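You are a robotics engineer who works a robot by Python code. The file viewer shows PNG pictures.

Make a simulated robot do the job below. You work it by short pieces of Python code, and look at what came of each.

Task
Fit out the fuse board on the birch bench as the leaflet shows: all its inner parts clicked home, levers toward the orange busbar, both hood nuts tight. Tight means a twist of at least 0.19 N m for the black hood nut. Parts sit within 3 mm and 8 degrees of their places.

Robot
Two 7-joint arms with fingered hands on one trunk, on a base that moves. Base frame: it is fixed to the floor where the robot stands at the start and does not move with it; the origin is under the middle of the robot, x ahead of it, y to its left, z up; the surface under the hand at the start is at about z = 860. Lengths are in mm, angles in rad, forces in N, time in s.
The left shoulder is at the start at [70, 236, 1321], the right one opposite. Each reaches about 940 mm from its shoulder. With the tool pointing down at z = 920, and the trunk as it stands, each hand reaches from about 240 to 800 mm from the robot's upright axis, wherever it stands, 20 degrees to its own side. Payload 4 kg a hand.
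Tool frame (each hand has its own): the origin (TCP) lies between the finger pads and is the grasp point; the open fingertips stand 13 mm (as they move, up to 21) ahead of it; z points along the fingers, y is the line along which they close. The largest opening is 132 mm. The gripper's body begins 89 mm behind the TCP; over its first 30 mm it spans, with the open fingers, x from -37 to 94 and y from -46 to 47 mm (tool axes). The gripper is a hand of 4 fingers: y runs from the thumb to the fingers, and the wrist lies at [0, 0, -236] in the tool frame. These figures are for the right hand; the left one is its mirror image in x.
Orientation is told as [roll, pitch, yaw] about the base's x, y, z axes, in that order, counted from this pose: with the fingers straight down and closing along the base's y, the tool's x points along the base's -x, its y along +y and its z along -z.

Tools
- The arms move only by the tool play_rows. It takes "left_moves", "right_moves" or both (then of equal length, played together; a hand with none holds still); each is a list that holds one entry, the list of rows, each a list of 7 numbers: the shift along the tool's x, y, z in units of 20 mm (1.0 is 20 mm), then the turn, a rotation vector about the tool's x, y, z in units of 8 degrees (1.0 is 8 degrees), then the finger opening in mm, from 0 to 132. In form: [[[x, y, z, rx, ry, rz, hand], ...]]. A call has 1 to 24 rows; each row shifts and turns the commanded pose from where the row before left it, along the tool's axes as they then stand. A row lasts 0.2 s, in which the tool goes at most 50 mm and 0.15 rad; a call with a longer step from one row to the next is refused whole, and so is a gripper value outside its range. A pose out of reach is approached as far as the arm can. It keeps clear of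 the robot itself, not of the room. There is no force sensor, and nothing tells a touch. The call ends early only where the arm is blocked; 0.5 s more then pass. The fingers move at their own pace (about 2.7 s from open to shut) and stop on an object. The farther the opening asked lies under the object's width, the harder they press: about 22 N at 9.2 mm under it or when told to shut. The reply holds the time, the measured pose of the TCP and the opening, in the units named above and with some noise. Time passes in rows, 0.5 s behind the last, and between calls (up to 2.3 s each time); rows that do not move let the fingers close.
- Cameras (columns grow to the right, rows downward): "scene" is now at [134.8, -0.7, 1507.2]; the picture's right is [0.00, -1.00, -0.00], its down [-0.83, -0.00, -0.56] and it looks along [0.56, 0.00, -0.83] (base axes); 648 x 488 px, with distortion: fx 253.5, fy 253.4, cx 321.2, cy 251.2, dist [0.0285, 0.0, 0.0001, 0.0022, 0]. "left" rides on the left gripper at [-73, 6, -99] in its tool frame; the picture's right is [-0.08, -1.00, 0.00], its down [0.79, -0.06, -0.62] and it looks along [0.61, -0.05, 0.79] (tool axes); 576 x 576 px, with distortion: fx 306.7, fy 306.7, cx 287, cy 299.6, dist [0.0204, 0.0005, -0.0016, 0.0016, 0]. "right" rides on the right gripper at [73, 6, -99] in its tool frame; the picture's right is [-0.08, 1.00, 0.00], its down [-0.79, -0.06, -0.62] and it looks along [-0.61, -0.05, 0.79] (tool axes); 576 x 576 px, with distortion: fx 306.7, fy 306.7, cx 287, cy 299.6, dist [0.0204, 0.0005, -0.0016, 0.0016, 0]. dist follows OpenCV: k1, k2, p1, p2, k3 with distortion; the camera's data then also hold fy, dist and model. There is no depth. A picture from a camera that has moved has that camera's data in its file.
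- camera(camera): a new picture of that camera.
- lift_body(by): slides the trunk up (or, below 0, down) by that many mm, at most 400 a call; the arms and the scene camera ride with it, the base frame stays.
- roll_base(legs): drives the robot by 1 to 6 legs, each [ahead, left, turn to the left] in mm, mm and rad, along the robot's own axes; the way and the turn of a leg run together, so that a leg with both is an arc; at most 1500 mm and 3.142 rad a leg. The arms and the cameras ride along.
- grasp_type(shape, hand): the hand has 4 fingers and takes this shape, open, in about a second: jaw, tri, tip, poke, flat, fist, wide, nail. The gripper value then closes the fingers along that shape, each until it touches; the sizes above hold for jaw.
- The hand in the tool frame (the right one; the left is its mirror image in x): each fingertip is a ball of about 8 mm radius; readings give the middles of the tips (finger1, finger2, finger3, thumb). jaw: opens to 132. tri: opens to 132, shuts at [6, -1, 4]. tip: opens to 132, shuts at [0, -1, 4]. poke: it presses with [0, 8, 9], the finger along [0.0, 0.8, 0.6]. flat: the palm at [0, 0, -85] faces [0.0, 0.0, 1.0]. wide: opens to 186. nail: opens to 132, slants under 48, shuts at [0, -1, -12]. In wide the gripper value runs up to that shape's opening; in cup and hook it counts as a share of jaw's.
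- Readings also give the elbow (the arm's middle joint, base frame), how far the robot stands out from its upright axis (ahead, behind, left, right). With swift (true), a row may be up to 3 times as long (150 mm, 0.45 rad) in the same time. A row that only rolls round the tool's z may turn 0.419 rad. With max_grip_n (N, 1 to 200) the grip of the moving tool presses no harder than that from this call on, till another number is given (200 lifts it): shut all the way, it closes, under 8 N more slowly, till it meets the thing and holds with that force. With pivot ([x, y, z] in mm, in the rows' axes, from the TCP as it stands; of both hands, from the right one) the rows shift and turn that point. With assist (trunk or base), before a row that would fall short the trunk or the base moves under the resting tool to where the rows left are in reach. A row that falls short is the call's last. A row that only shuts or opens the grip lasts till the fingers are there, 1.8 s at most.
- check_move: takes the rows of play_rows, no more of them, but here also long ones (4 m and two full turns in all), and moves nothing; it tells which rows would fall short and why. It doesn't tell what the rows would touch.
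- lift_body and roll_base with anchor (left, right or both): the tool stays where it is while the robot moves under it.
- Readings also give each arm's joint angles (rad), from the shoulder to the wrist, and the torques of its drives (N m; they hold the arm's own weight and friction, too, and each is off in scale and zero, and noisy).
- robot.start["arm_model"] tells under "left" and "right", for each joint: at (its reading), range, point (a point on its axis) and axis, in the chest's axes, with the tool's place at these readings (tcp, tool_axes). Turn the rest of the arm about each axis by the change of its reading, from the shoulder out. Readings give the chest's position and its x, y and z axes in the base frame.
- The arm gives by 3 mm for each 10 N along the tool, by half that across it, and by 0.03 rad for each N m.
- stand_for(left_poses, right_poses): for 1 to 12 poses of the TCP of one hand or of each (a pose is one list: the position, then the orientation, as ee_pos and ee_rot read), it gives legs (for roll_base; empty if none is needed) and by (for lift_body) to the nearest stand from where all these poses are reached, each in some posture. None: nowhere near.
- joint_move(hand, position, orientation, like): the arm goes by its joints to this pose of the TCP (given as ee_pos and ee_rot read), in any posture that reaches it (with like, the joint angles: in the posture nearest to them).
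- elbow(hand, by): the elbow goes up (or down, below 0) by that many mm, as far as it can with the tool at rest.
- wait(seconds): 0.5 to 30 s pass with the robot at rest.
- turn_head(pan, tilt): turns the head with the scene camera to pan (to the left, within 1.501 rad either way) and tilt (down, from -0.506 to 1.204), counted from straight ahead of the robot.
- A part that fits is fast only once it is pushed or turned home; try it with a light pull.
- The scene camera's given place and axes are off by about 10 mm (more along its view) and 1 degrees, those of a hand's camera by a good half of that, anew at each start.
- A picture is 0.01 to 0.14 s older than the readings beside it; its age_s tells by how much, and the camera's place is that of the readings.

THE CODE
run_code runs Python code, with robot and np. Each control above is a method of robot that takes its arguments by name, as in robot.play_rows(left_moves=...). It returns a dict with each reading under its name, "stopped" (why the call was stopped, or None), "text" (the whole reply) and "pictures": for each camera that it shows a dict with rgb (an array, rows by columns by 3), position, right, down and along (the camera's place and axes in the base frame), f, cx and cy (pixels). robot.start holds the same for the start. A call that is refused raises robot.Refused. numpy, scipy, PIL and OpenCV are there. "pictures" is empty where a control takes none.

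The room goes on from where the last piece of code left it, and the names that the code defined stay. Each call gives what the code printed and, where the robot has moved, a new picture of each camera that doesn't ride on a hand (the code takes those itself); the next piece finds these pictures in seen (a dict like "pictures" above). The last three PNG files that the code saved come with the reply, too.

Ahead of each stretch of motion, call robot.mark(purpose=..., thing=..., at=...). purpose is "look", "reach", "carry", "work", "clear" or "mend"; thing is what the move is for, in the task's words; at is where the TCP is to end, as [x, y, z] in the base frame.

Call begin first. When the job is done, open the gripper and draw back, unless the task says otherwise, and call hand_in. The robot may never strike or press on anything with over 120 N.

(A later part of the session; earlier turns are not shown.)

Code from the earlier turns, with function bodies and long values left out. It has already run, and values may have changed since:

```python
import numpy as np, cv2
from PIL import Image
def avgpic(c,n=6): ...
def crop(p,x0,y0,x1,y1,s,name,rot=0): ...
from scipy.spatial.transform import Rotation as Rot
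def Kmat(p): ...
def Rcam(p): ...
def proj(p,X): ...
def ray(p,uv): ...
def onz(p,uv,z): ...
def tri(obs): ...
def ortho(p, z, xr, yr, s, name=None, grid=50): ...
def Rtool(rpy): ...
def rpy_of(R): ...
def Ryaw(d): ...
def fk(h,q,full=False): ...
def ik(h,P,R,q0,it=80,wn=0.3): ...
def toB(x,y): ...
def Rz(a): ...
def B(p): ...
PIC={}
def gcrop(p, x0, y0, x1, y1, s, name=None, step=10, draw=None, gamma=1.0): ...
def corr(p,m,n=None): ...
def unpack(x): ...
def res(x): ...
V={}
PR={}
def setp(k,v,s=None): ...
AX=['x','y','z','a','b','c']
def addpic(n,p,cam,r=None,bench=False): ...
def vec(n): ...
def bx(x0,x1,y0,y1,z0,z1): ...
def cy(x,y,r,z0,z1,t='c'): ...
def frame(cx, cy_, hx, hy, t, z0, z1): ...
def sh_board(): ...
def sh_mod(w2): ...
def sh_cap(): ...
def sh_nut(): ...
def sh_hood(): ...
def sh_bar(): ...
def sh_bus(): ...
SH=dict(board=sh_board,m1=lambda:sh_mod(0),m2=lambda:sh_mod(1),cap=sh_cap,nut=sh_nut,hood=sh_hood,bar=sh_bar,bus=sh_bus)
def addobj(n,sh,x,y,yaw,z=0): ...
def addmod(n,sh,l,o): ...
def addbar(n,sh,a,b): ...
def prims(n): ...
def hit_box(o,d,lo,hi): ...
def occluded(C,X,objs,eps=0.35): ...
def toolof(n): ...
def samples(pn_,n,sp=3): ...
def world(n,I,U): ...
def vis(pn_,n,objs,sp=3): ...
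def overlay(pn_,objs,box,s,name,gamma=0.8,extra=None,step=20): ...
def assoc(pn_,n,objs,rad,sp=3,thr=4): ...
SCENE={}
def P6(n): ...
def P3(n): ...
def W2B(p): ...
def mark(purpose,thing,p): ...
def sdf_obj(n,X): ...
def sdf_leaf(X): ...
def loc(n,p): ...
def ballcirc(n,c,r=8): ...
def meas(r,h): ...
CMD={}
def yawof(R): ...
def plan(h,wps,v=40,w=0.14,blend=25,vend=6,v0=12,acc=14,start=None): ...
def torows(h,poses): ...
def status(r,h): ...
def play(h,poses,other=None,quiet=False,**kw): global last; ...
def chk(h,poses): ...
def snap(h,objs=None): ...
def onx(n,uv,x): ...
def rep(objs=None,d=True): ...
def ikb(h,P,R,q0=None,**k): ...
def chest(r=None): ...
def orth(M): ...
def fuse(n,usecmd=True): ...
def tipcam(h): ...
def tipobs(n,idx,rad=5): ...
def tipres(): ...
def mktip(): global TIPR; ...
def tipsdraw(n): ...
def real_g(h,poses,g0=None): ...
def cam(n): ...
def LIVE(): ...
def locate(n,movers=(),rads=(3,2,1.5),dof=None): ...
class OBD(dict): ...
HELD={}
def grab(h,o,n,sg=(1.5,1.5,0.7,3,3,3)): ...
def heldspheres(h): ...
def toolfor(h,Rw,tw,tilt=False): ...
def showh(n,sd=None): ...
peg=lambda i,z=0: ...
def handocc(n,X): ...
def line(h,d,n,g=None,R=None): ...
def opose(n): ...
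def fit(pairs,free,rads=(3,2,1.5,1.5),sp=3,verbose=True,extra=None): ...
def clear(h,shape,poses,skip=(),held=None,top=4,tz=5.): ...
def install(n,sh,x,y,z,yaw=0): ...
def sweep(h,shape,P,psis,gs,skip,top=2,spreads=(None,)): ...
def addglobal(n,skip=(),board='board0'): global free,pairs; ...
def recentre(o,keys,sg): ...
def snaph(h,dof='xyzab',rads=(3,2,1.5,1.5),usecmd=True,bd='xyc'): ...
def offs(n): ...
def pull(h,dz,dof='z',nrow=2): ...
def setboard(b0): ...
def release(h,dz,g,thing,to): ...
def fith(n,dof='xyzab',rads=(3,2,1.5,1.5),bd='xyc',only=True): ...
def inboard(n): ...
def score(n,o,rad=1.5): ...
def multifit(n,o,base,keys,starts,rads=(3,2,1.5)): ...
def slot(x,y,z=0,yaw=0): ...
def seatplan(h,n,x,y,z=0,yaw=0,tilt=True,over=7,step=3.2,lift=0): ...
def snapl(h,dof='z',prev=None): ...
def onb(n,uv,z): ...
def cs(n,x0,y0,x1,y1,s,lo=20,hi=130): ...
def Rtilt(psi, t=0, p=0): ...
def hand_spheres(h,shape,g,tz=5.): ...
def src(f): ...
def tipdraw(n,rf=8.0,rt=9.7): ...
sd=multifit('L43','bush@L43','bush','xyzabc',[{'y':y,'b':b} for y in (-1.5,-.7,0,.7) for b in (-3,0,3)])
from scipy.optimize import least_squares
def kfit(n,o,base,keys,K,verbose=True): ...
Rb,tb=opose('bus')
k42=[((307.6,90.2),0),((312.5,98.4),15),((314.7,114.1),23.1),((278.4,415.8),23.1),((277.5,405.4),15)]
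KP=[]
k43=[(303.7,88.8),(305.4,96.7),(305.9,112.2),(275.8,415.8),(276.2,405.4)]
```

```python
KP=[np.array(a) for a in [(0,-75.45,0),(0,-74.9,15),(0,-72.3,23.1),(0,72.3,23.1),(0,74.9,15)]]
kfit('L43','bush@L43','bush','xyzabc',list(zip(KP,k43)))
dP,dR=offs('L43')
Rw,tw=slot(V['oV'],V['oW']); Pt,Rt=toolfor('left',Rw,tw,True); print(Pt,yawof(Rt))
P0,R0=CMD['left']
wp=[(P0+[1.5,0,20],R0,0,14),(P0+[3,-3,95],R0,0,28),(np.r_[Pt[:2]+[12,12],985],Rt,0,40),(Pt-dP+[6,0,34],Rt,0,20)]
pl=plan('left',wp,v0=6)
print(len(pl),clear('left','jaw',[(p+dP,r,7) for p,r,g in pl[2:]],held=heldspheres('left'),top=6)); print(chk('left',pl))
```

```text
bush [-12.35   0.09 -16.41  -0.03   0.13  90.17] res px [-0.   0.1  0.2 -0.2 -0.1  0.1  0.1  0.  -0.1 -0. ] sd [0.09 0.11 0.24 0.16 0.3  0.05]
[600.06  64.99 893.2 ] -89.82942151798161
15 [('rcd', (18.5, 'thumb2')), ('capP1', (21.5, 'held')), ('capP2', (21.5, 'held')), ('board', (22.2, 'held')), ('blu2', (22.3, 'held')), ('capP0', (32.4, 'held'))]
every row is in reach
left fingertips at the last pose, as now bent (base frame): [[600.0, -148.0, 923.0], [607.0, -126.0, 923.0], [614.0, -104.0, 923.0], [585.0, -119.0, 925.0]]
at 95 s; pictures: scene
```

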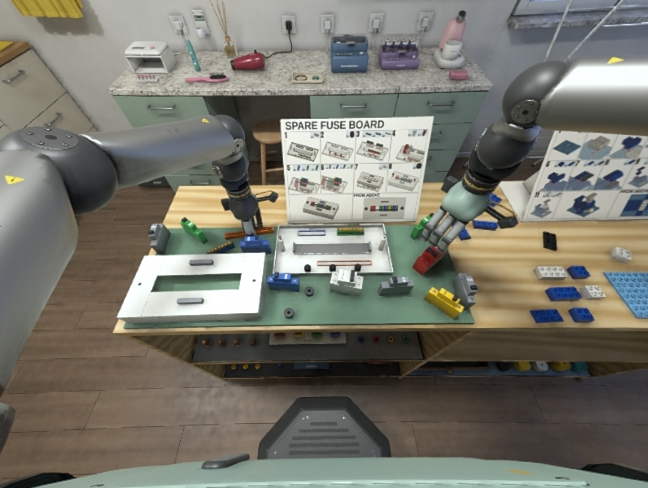

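```python
mark('carry','orange busbar',Pt)
play('left',pl)
n=snap('left',LIVE()); fuse(n); SCENE[n].append(f'bush@{n}'); fith(n,dof='')
overlay(n,SCENE[n],(0,0,576,576),2,'a.png',step=0)
Image.fromarray(np.hstack([cs('L43',265,75,345,155,8,20,230),cs(n,265,75,345,155,8,20,230)])).save('b.png')
Image.fromarray(np.hstack([cs('L43',255,380,305,430,12,20,230),cs(n,255,380,305,430,12,20,230)])).save('c.png')
```

```text
left t=98.4 stop=None cmd=[607.47  64.64 927.6 ] yaw=-89.8 meas-cmd=[-2.28  0.38  0.6 ] rot(mrad)=[ 2.  0. -3.] grip=5.2 tips=[[-22.6, 11.0, 5.0], [0.3, 10.9, 5.5], [23.1, 11.5, 5.3], [-0.4, -12.8, 4.1]]
   q=[1.62, -0.127, -1.941, 1.164, -1.239, 0.185, 2.878] tau=[20.94, 1.17, 8.96, -1.36, 0.08, -0.13, 0.19] trunk=[-800.0, 140.0]
L44 tool-cmd [-1.76 -0.26 -0.44] rot mrad [ 1.2  1.4 -4. ] noise [ 0.04 -0.03 -0.36 -0.94  1.22 -0.34]
  in hand [-12.35   0.09 -16.41  -0.03   0.13  90.17] sd [0 0 0 0 0 0] | in board [-42.95 -35.02  40.45] [ 0.07  0.08 -0.11]
  board [648.64 111.94   0.     0.     0.     0.22]
at 98 s; pictures: scene, a.png, b.png, c.png
```

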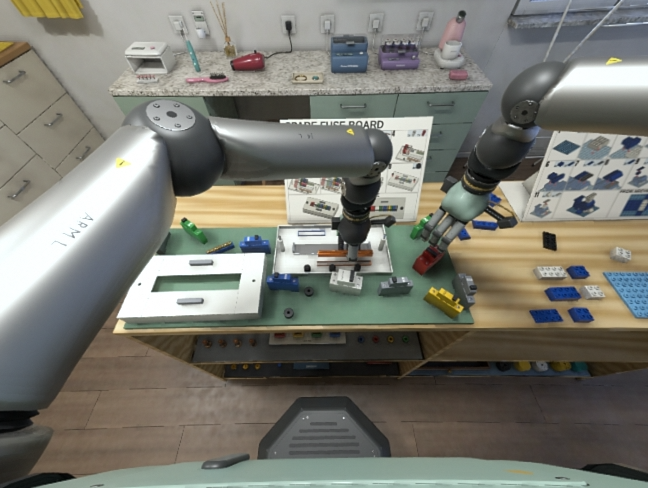

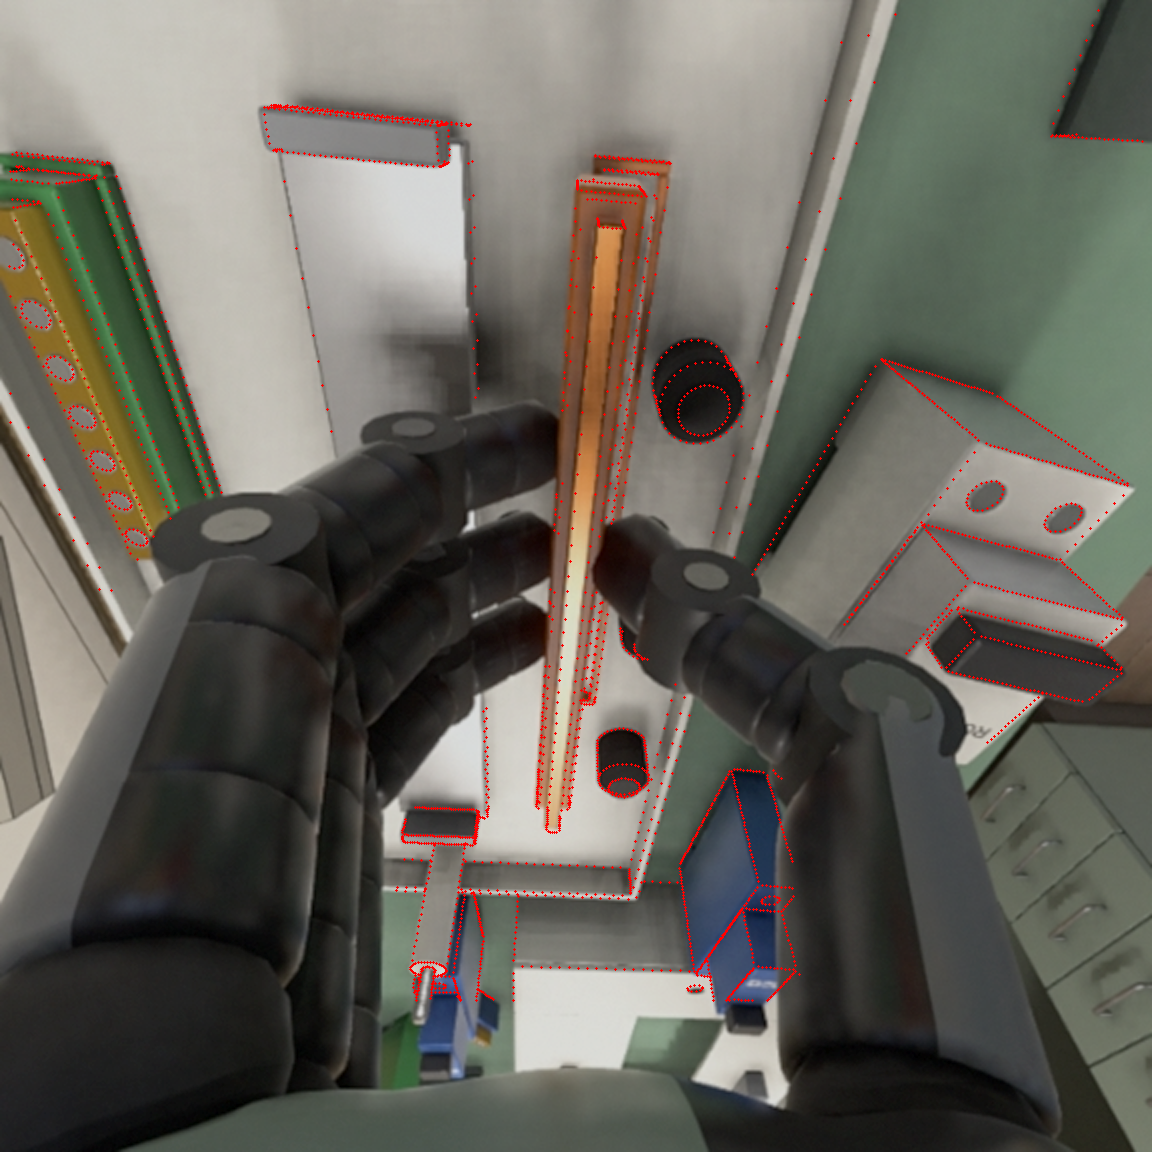

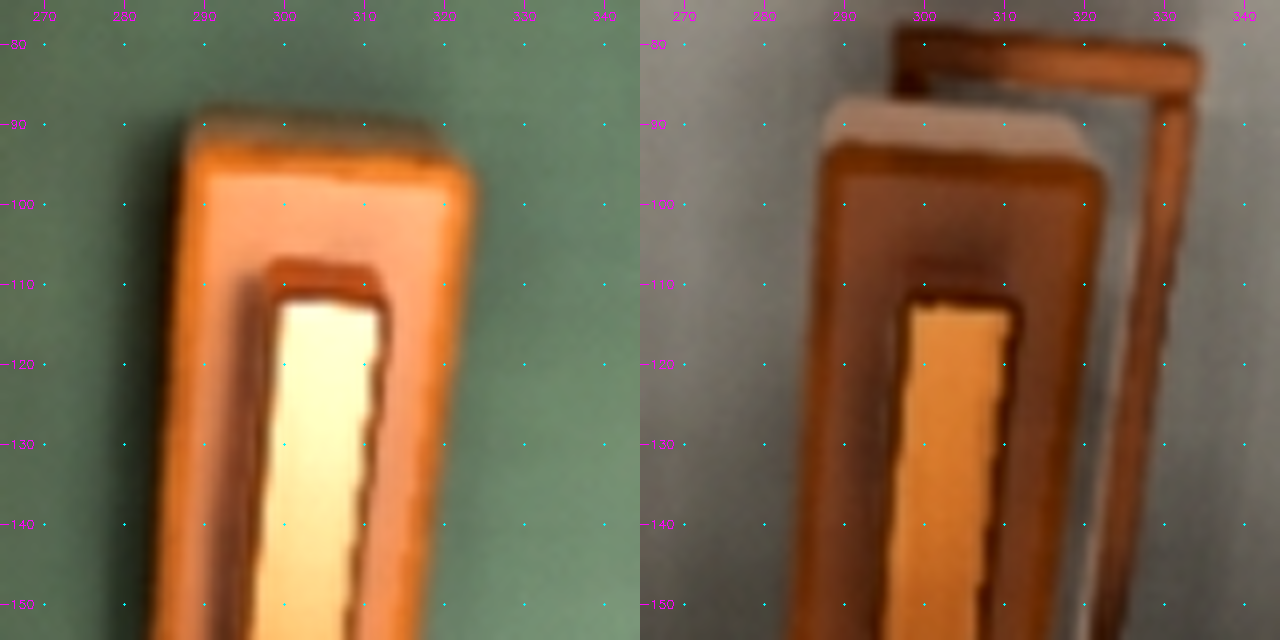

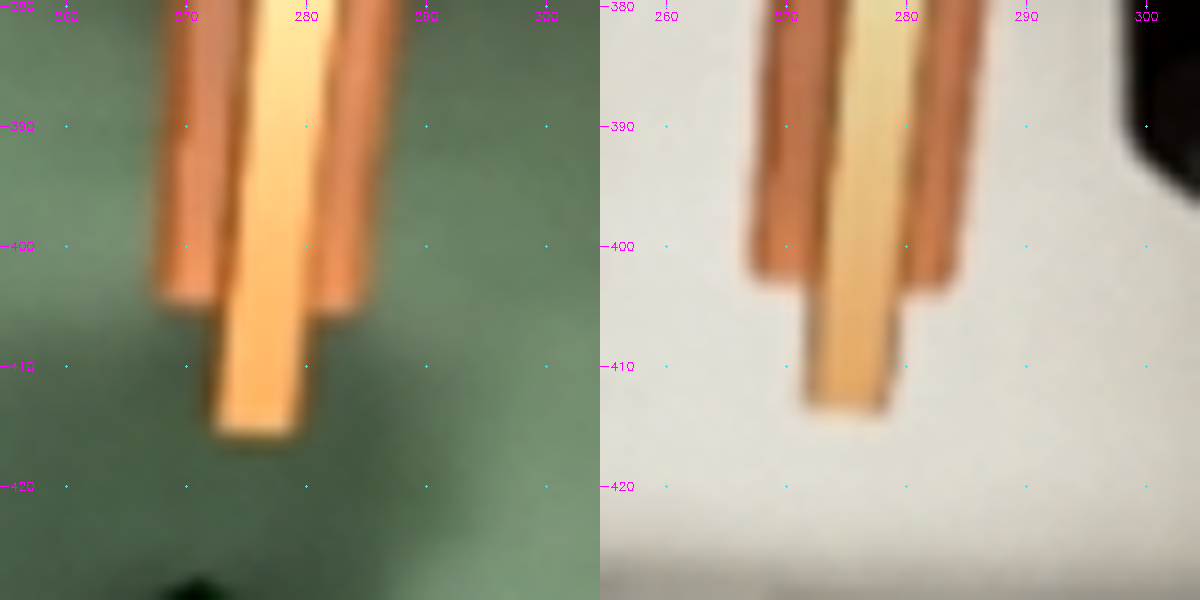

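```python
k44=[(303.6,87.9),(304.8,96.6),(304.6,112.4),(275.0,413.9),(275.5,403.6)]
recentre('bush','xyzabc',(.5,1,.5,2,3,1))
kfit('L44','bush@L44','bush','xyzabc',list(zip(KP,k44))); showh('L44')
zt=V['bF']+V['frH']
print(onb('L44',[(296.2,78.2),(334.6,80.3),(300.5,84.3),(328.3,86.3)],zt))
Image.fromarray(cs('L44',275,325,315,365,20,40,240)).save('a.png')
Image.fromarray(cs('L44',285,70,345,110,16,0,160)).save('b.png')
overlay('L44',SCENE['L44'],(275,325,315,365),20,'c.png',step=0)
```

```text
bush [-12.08   0.25 -16.64  -0.7    0.77  90.1 ] res px [-0.   0.1  0.  -0.3 -0.   0.2  0.1  0.1 -0.1 -0.1] sd [0.09 0.11 0.24 0.16 0.29 0.05]
L44 tool-cmd [-1.76 -0.26 -0.44] rot mrad [ 1.2  1.4 -4. ] noise [ 0.04 -0.03 -0.36 -0.94  1.22 -0.34]
  in hand [-12.08   0.25 -16.64  -0.7    0.77  90.1 ] sd  | in board [-42.79 -35.29  40.23] [-0.6   0.72 -0.19]
[[ -41.35 -111.34   10.45]
 [ -56.12 -111.73   10.45]
 [ -43.18 -109.58   10.45]
 [ -54.01 -109.72   10.45]]
at 98 s; pictures: a.png, b.png, c.png
```

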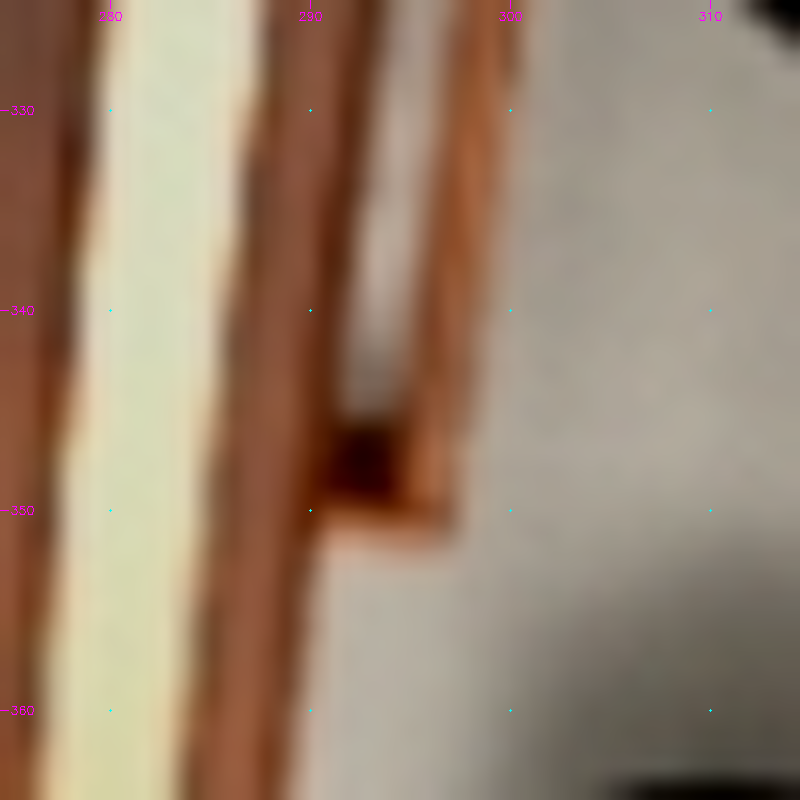

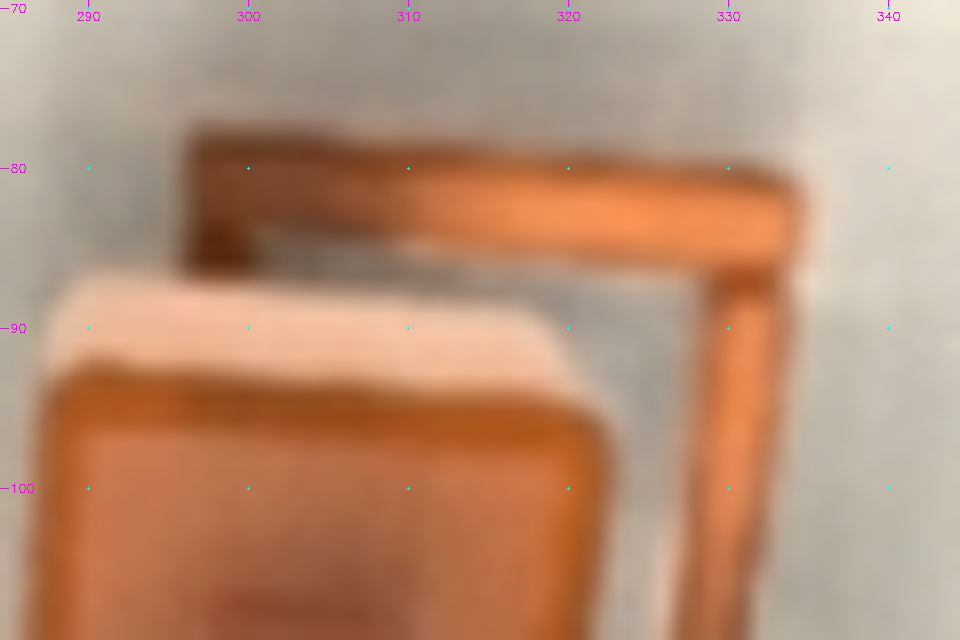

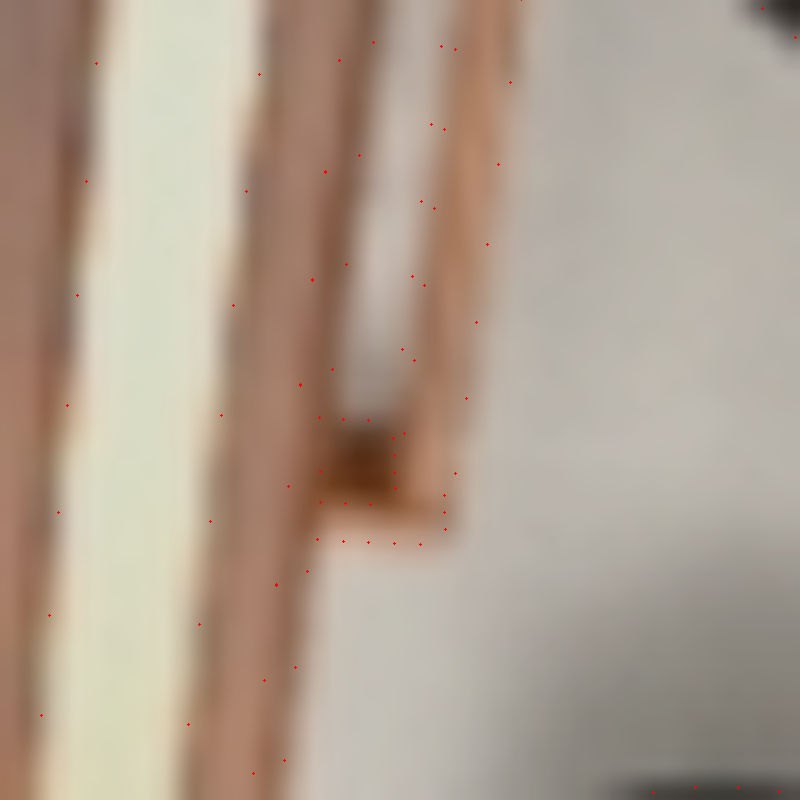

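```python
print(onb('L44',[(297.3,351),(294.6,349.7),(299.9,335)],zt))
def goto_in_board(h,n,x,y,z,yaw=0,rx=0,ry=0):
    """command pose that takes the held thing from where picture n shows it to board coordinates (z above floor)"""
    b=HELD[h]; Ro,to=opose(f'{b}@{n}'); Rw,tw=slot(x,y,z,yaw); Rb=opose('board')[0]
    Rw=Rb@Rot.from_euler('xy',[rx,ry],degrees=True).as_matrix()@Rb.T@Rw
    dR=Rw@Ro.T; P0,R0=PIC[n]['cmd']; Rt,Pt=toolof(n)
    P1=P0+(tw+dR@(Pt-to)-Pt); print('shift',P1-CMD[h][0],'turn deg',np.degrees(Rot.from_matrix(dR@R0@CMD[h][1].T).as_rotvec()))
    return P1,dR@R0
P1,R1=goto_in_board('left','L44',-48.7,-33.65,5.8)
pl=plan('left',[(P1+[0,0,14],R1,0,12),(P1,R1,0,7)],v0=6,vend=3)
dP,dR=offs('L44')
print(len(pl),clear('left','jaw',[(p+dP,r,7) for p,r,g in pl],held=heldspheres('left'),top=6)); print(chk('left',pl))
play('left',pl)
n=snap('left',LIVE()); fuse(n); SCENE[n].append(f'bush@{n}'); fith(n,dof='')
overlay(n,SCENE[n],(0,0,576,576),2,'a.png',step=0)
Image.fromarray(cs(n,275,70,335,120,16,0,170)).save('b.png')
Image.fromarray(cs(n,255,365,305,425,14,20,240)).save('c.png')
```

```text
[[-56.57  42.6   10.45]
 [-54.56  41.41  10.45]
 [-56.81  26.68  10.45]]
shift [ -6.09   1.44 -28.08] turn deg [ 0.61 -0.72  0.18]
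4 [('board', (1.7, 'held')), ('rcd', (2.5, 'thumb2')), ('capP1', (6.3, 'held')), ('capP2', (6.4, 'thumbtip')), ('mat', (12.2, 'held')), ('capP0', (23.3, 'held'))]
every row is in reach
left fingertips at the last pose, as now bent (base frame): [[595.0, -144.0, 895.0], [602.0, -122.0, 895.0], [609.0, -100.0, 895.0], [580.0, -116.0, 896.0]]
left t=99.6 stop=None cmd=[601.38  66.07 899.51] yaw=-89.6 meas-cmd=[-2.8   1.23  0.79] rot(mrad)=[ 2.  3. -6.] grip=5.2 tips=[[-22.6, 11.0, 5.0], [0.3, 10.9, 5.5], [23.1, 11.5, 5.3], [-0.4, -12.8, 4.1]]
   q=[1.573, -0.131, -1.962, 1.166, -1.215, 0.134, 2.889] tau=[20.31, 0.72, 9.11, -1.08, 0.06, -0.13, 0.16] trunk=[-800.0, 140.0]
L45 tool-cmd [-2.19  0.37 -0.12] rot mrad [ 0.4  2.7 -6. ] noise [-0.1   0.01 -0.21 -0.9  -0.91  0.04]
  in hand [-12.08   0.25 -16.64  -0.7    0.77  90.1 ] sd [0 0 0 0 0 0] | in board [-50.09 -32.83  12.58] [-0.05  0.07 -0.22]
  board [649.54 111.82   0.     0.     0.     0.33]
at 100 s; pictures: scene, a.png, b.png, c.png
```

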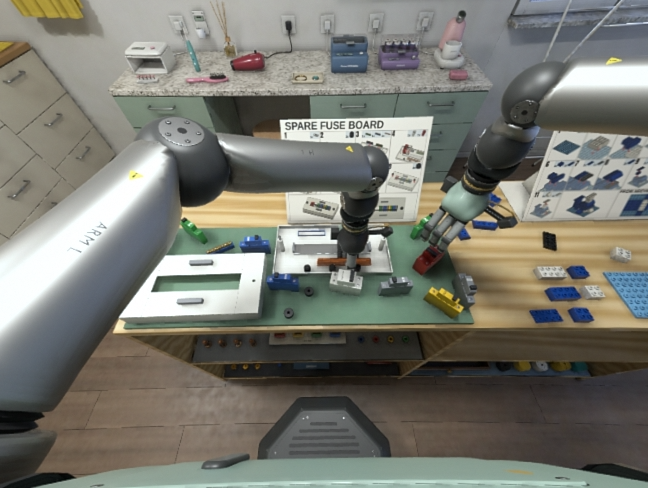

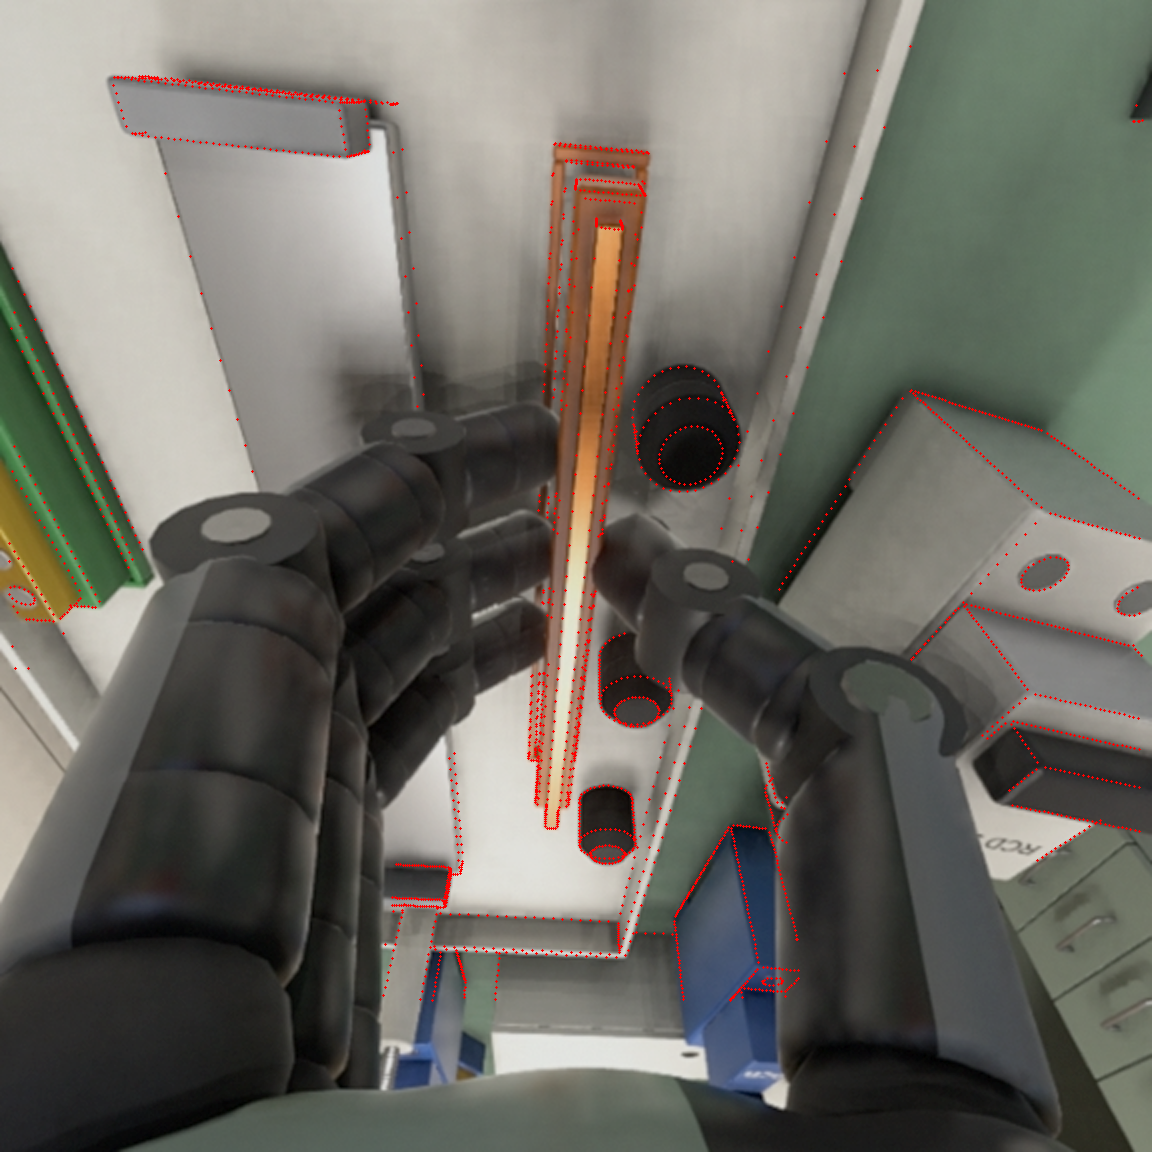

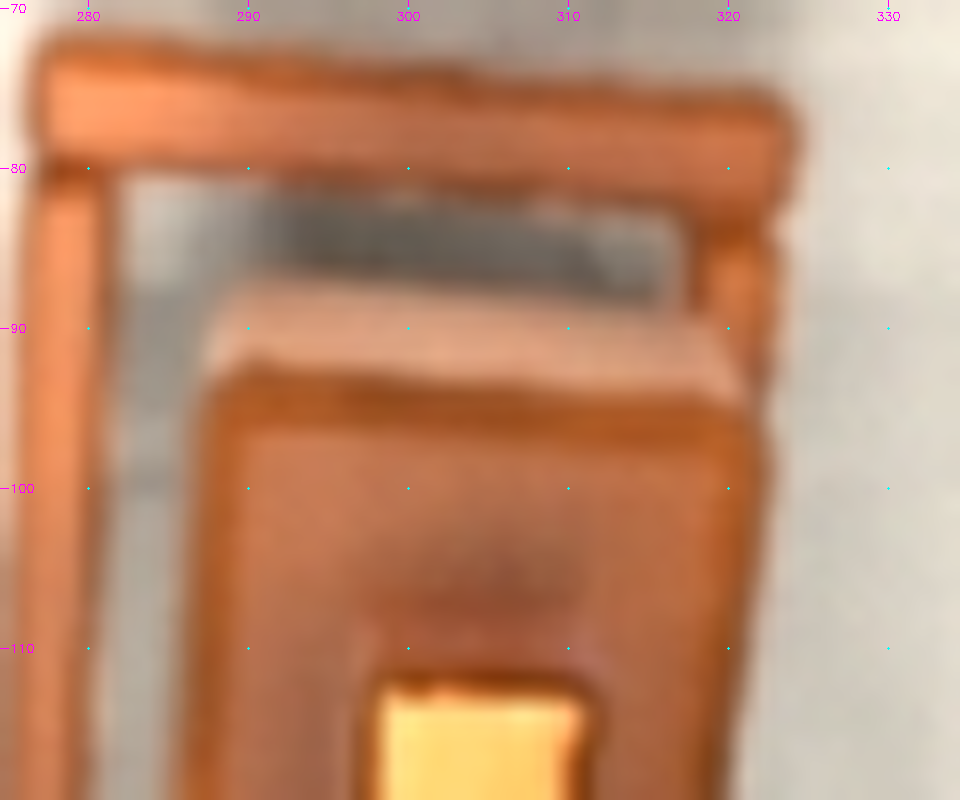

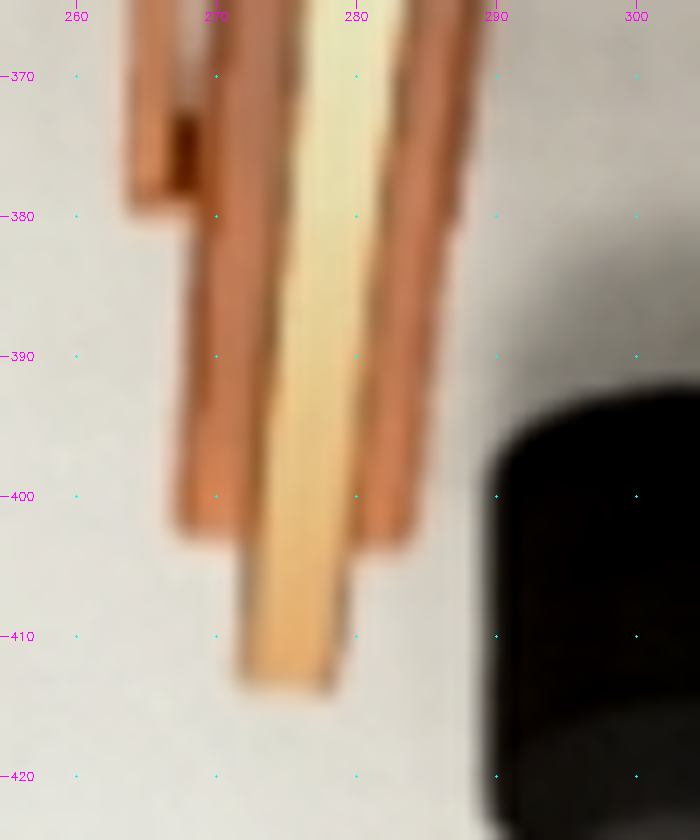

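```python
print(onb('L45',[(281.8,80.3),(318.2,83.3),(276.5,72.3),(324.3,75.8),(263.5,379.7),(266.7,378.3)],zt))
Ro,to=opose('bush@L45'); Rb,tb=opose('board')
print([(Rb.T@(Ro@np.array(p)+to-tb)).round(2) for p in [(0,-75.45,0),(0,74.55,0)]])
print(onb('L45',[(288,87.2),(319.3,89.2)],12.6))
print('tool in board',Rb.T@(toolof('L45')[1]-tb))
```

```text
[[ -43.51 -109.53   10.45]
 [ -54.85 -109.6    10.45]
 [ -41.77 -111.36   10.45]
 [ -56.45 -111.56   10.45]
 [ -41.63   43.44   10.45]
 [ -43.59   41.82   10.45]]
[array([ -50.38, -108.28,   12.65]), array([-49.8 ,  41.72,  12.52])]
[[ -45.57 -108.13   12.6 ]
 [ -55.23 -108.32   12.6 ]]
tool in board [-50.61 -45.09  29.08]
at 100 s; pictures: none, as the robot has not moved
```

```python
P1,R1=goto_in_board('left','L45',-49.05,-33.55,4.8,yaw=-0.05)
play('left',[(P1+[0,0,0.6],R1,0),(P1,R1,0)])
n=snap('left',LIVE()); fuse(n); SCENE[n].append(f'bush@{n}'); fith(n,dof='')
Image.fromarray(cs(n,275,70,335,120,16,0,170)).save('b.png')
Image.fromarray(cs(n,255,365,305,425,14,20,240)).save('c.png')
```

```text
shift [ 1.06 -0.73 -1.32] turn deg [ 0.05 -0.07  0.17]
left t=100.3 stop=None cmd=[602.44  65.34 898.2 ] yaw=-89.5 meas-cmd=[-2.78 -0.11  0.3 ] rot(mrad)=[ 0.  0. -3.] grip=5.1 tips=[[-22.6, 11.0, 5.0], [0.3, 10.9, 5.5], [23.1, 11.5, 5.3], [-0.4, -12.8, 4.1]]
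   q=[1.569, -0.136, -1.963, 1.157, -1.213, 0.131, 2.89] tau=[19.47, -0.05, 7.81, -1.52, -0.08, -0.02, 0.06] trunk=[-800.0, 140.0]
L46 tool-cmd [-2.1  -0.29  0.13] rot mrad [-0.5 -0.9 -2.7] noise [ 0.04  0.03  0.25 -0.82 -2.56  0.13]
  in hand [-12.08   0.25 -16.64  -0.7    0.77  90.1 ] sd [0 0 0 0 0 0] | in board [-48.56 -33.96  11.52] [-0.05 -0.2   0.14]
  board [649.15 111.56   0.     0.     0.     0.33]
at 100 s; pictures: scene, b.png, c.png
```

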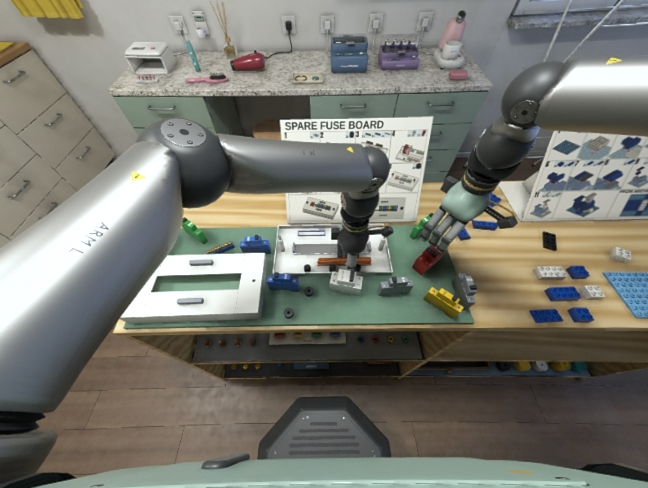

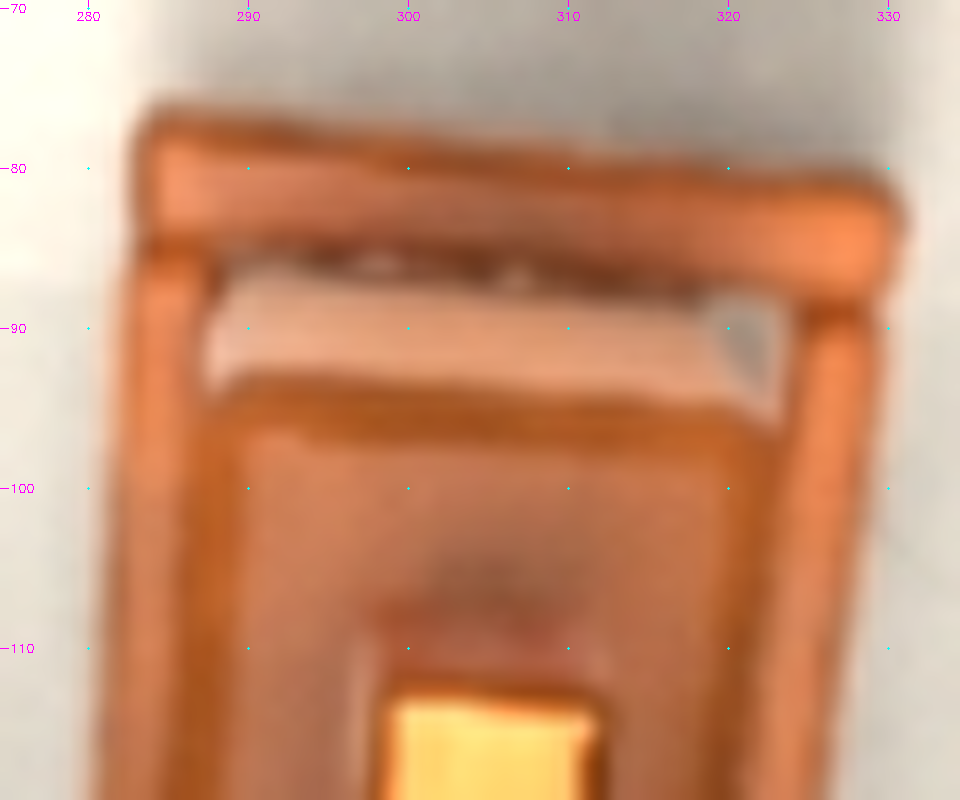

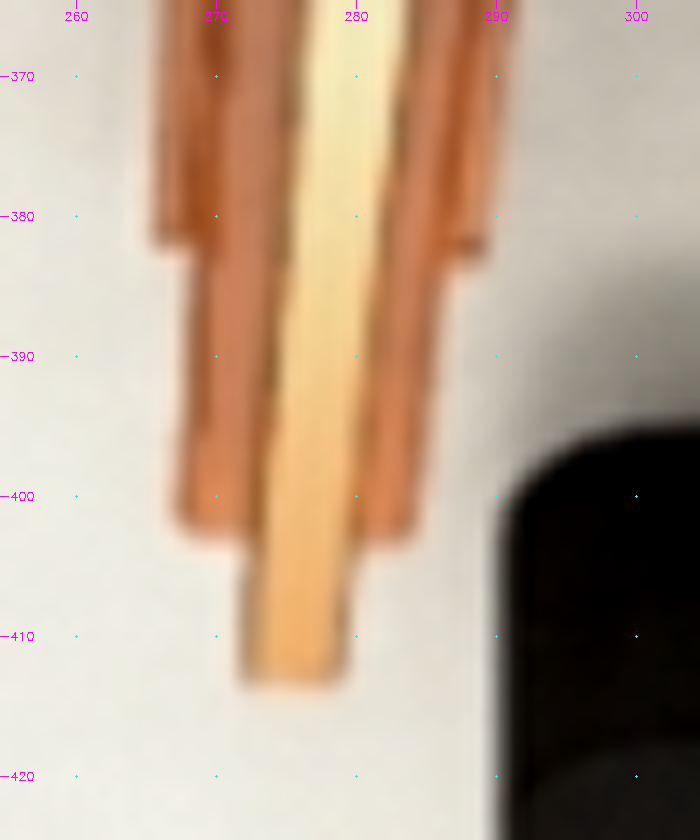

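```python
P0,R0=CMD['left']; R1=Rz(np.radians(-0.08))@R0
play('left',[(P0+[-.35,.12,-.7],R1,0),(P0+[-.35,.12,-1.9],R1,0),(P0+[-.35,.12,-3.2],R1,0)])
n=snap('left',LIVE()); fuse(n); SCENE[n].append(f'bush@{n}'); fith(n,dof='')
Image.fromarray(cs(n,275,70,335,120,16,0,170)).save('b.png')
Image.fromarray(cs(n,255,365,305,425,14,20,240)).save('c.png')
```

```text
left t=101.1 stop=None cmd=[602.09  65.46 895.  ] yaw=-89.6 meas-cmd=[-1.6   0.46  3.7 ] rot(mrad)=[-2.  0. -1.] grip=5.2 tips=[[-22.6, 11.0, 5.0], [0.3, 10.9, 5.5], [23.1, 11.5, 5.3], [-0.4, -12.8, 4.1]]
   q=[1.566, -0.136, -1.963, 1.154, -1.211, 0.131, 2.889] tau=[17.62, 1.27, 6.53, -1.08, -0.06, -0.3, 0.11] trunk=[-800.0, 140.0]
L47 tool-cmd [-1.43  0.17  2.63] rot mrad [-1.  -1.4 -0.8] noise [-0.02 -0.03  0.36 -0.5  -1.52  0.12]
  in hand [-12.08   0.25 -16.64  -0.7    0.77  90.1 ] sd [0 0 0 0 0 0] | in board [-48.48 -33.63  10.82] [-0.08 -0.23  0.14]
  board [649.38 111.82   0.     0.     0.     0.35]
at 101 s; pictures: scene, b.png, c.png
```

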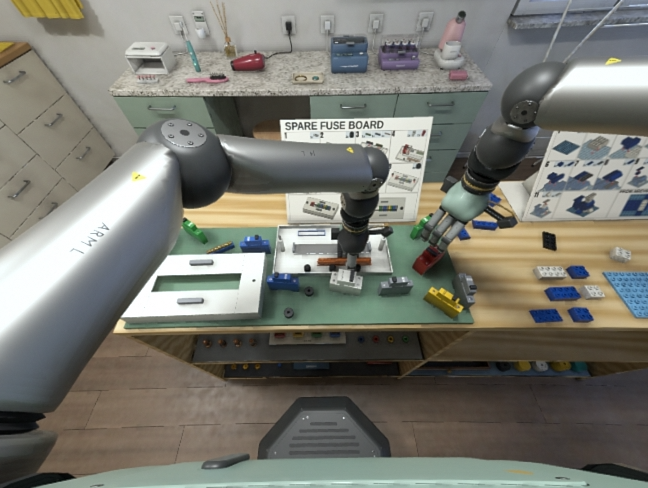

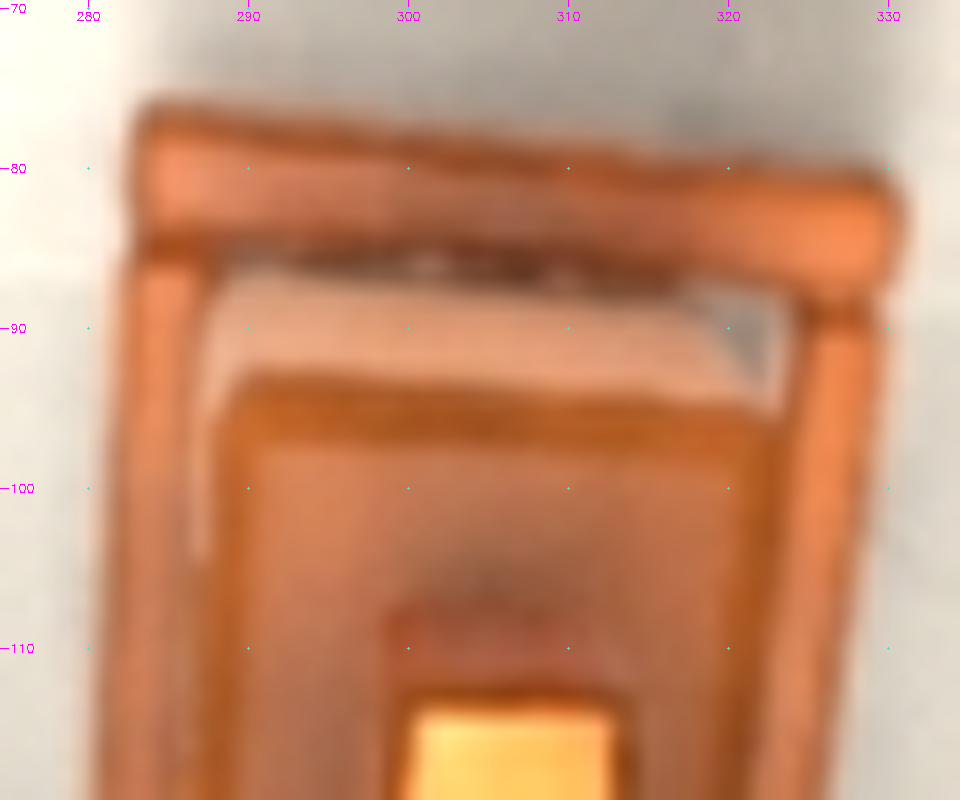

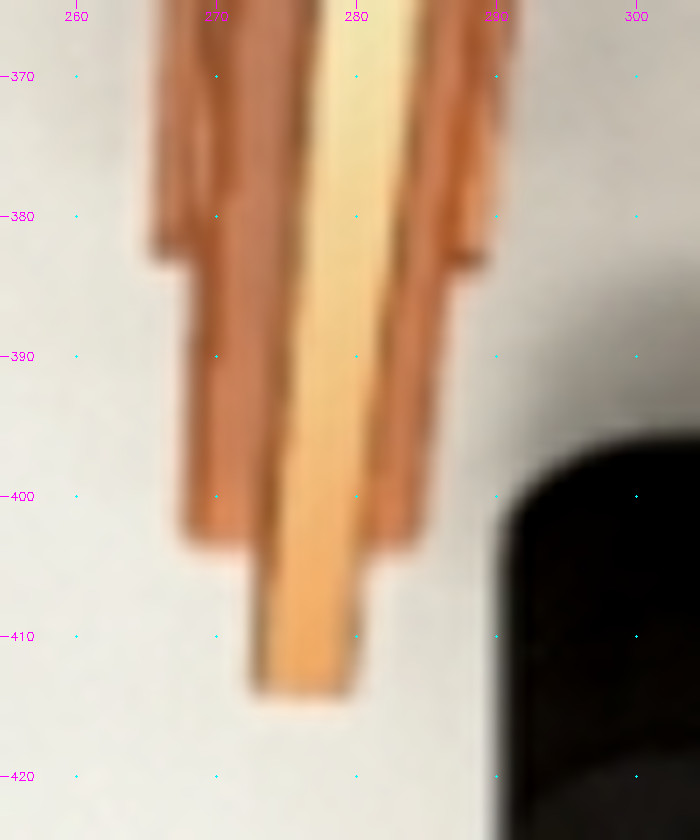

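```python
P0,R0=CMD['left']; R1=Rz(np.radians(-0.1))@R0
play('left',[(P0+[-.6,0,1.6],R1,0),(P0+[-.8,0,1.4],R1,0),(P0+[-.8,0,0],R1,0)])
n=snap('left',LIVE()); fuse(n); SCENE[n].append(f'bush@{n}'); fith(n,dof='')
Image.fromarray(cs(n,275,70,335,120,16,0,170)).save('b.png')
Image.fromarray(cs(n,255,365,305,425,14,20,240)).save('c.png')
```

```text
left t=101.8 stop=None cmd=[601.29  65.46 895.  ] yaw=-89.7 meas-cmd=[-3.77  0.24  2.4 ] rot(mrad)=[0. 0. 0.] grip=4.8 tips=[[-22.6, 11.0, 5.0], [0.3, 10.9, 5.5], [23.1, 11.5, 5.3], [-0.4, -12.8, 4.1]]
   q=[1.564, -0.138, -1.963, 1.157, -1.213, 0.126, 2.892] tau=[19.49, 0.4, 9.01, -0.95, 0.12, 0.02, 0.13] trunk=[-800.0, 140.0]
L48 tool-cmd [-1.97 -0.2   0.29] rot mrad [ 0.8 -1.   0.7] noise [ 0.04  0.02 -0.75 -0.77 -1.63  0.29]
  in hand [-12.08   0.25 -16.64  -0.7    0.77  90.1 ] sd [0 0 0 0 0 0] | in board [-49.47 -33.8    8.5 ] [ 0.02 -0.21  0.14]
  board [649.04 111.64   0.     0.     0.     0.34]
at 102 s; pictures: scene, b.png, c.png
```

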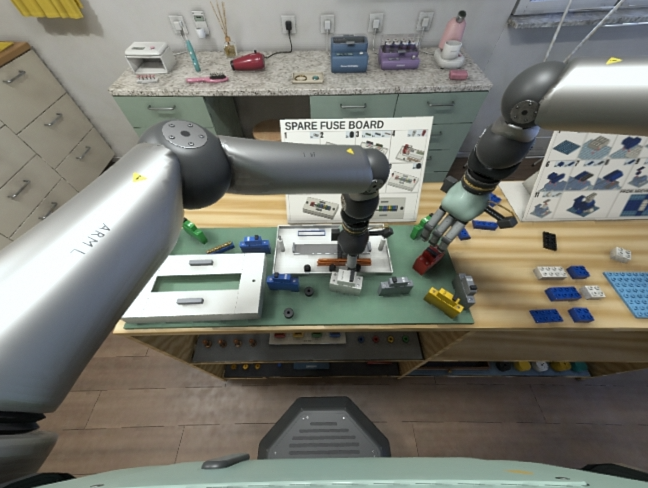

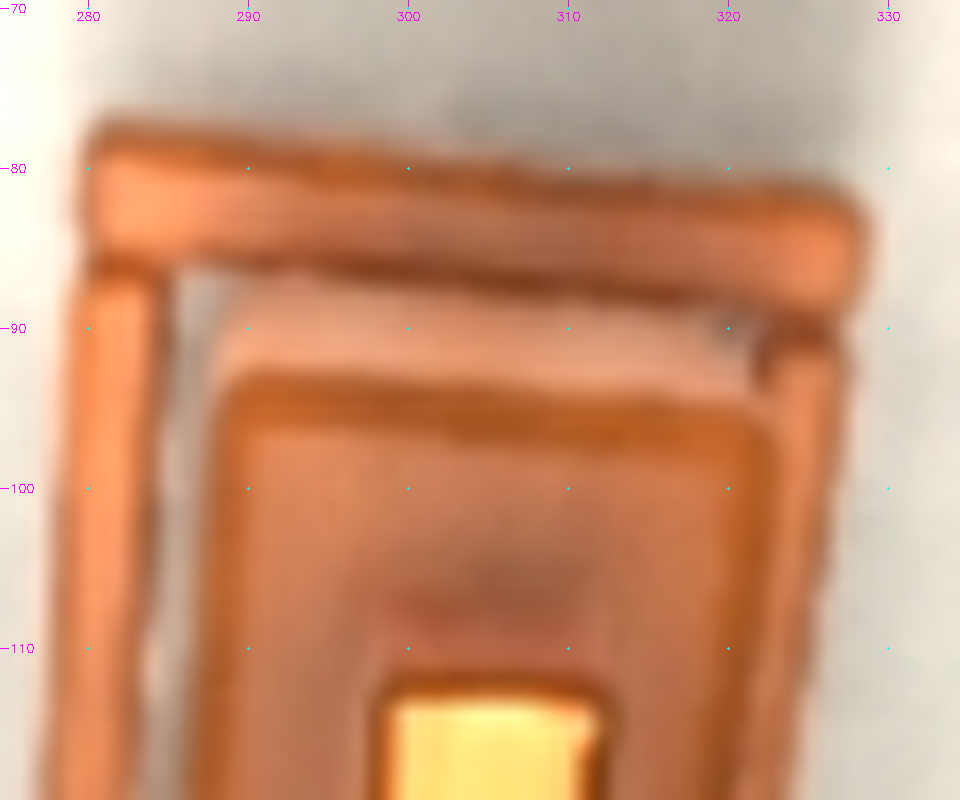

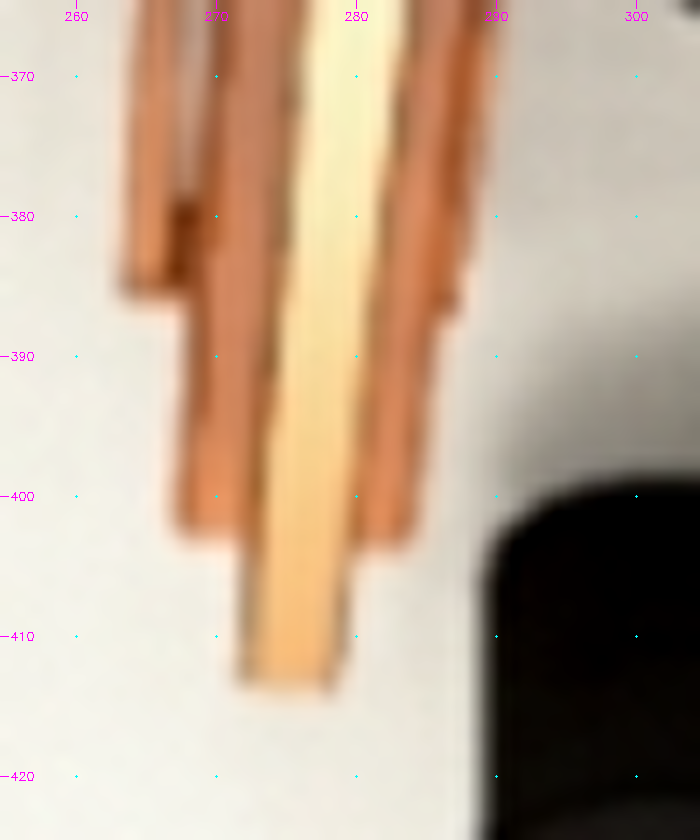

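```python
P0,R0=CMD['left']; mark('work','orange busbar',P0+[0,0,-2])
play('left',[(P0+[0.2,0,-2],R0,0),(P0+[0.3,0,-4.5],R0,0),(P0+[0.3,0,-7.5],R0,0),(P0+[0.3,0,-10.5],R0,0),(P0+[0.3,0,-13],R0,0)],max_grip_n=16)
n=snap('left',LIVE()); fuse(n,False); SCENE[n].append(f'bush@{n}')
for a,s in zip(AX,(1.5,1.5,1.5,2.5,2.5,2.5)): PR[f'{n}.{a}']=(0,s)
fith(n,dof='',bd='')
Image.fromarray(cs(n,275,70,335,120,16,0,170)).save('b.png')
Image.fromarray(cs(n,255,365,305,425,14,20,240)).save('c.png')
```

```text
left t=103.0 stop=None cmd=[601.59  65.46 882.  ] yaw=-89.7 meas-cmd=[-1.19  0.43 11.3 ] rot(mrad)=[-2. -8.  2.] grip=6.4 tips=[[-22.2, 10.0, 4.9], [-0.3, 10.5, 4.4], [22.5, 9.6, 5.2], [0.1, -11.0, 3.8]]
   q=[1.553, -0.143, -1.969, 1.136, -1.206, 0.12, 2.88] tau=[10.55, -1.0, 3.7, -0.27, 1.01, -0.01, 0.1] trunk=[-800.0, 140.0]
L49 tool-cmd [-0.76  0.01 10.31] rot mrad [-1.8 -7.9  1.4] noise [ 0.76 -0.41 -0.8  -0.32 -1.37 -0.77]
  in hand [-12.08   0.25 -16.64  -0.7    0.77  90.1 ] sd [0 0 0 0 0 0] | in board [-47.85 -33.64   5.49] [-0.13 -0.6   0.19]
  board [649.04 111.64   0.     0.     0.     0.34]
at 103 s; pictures: scene, b.png, c.png
```

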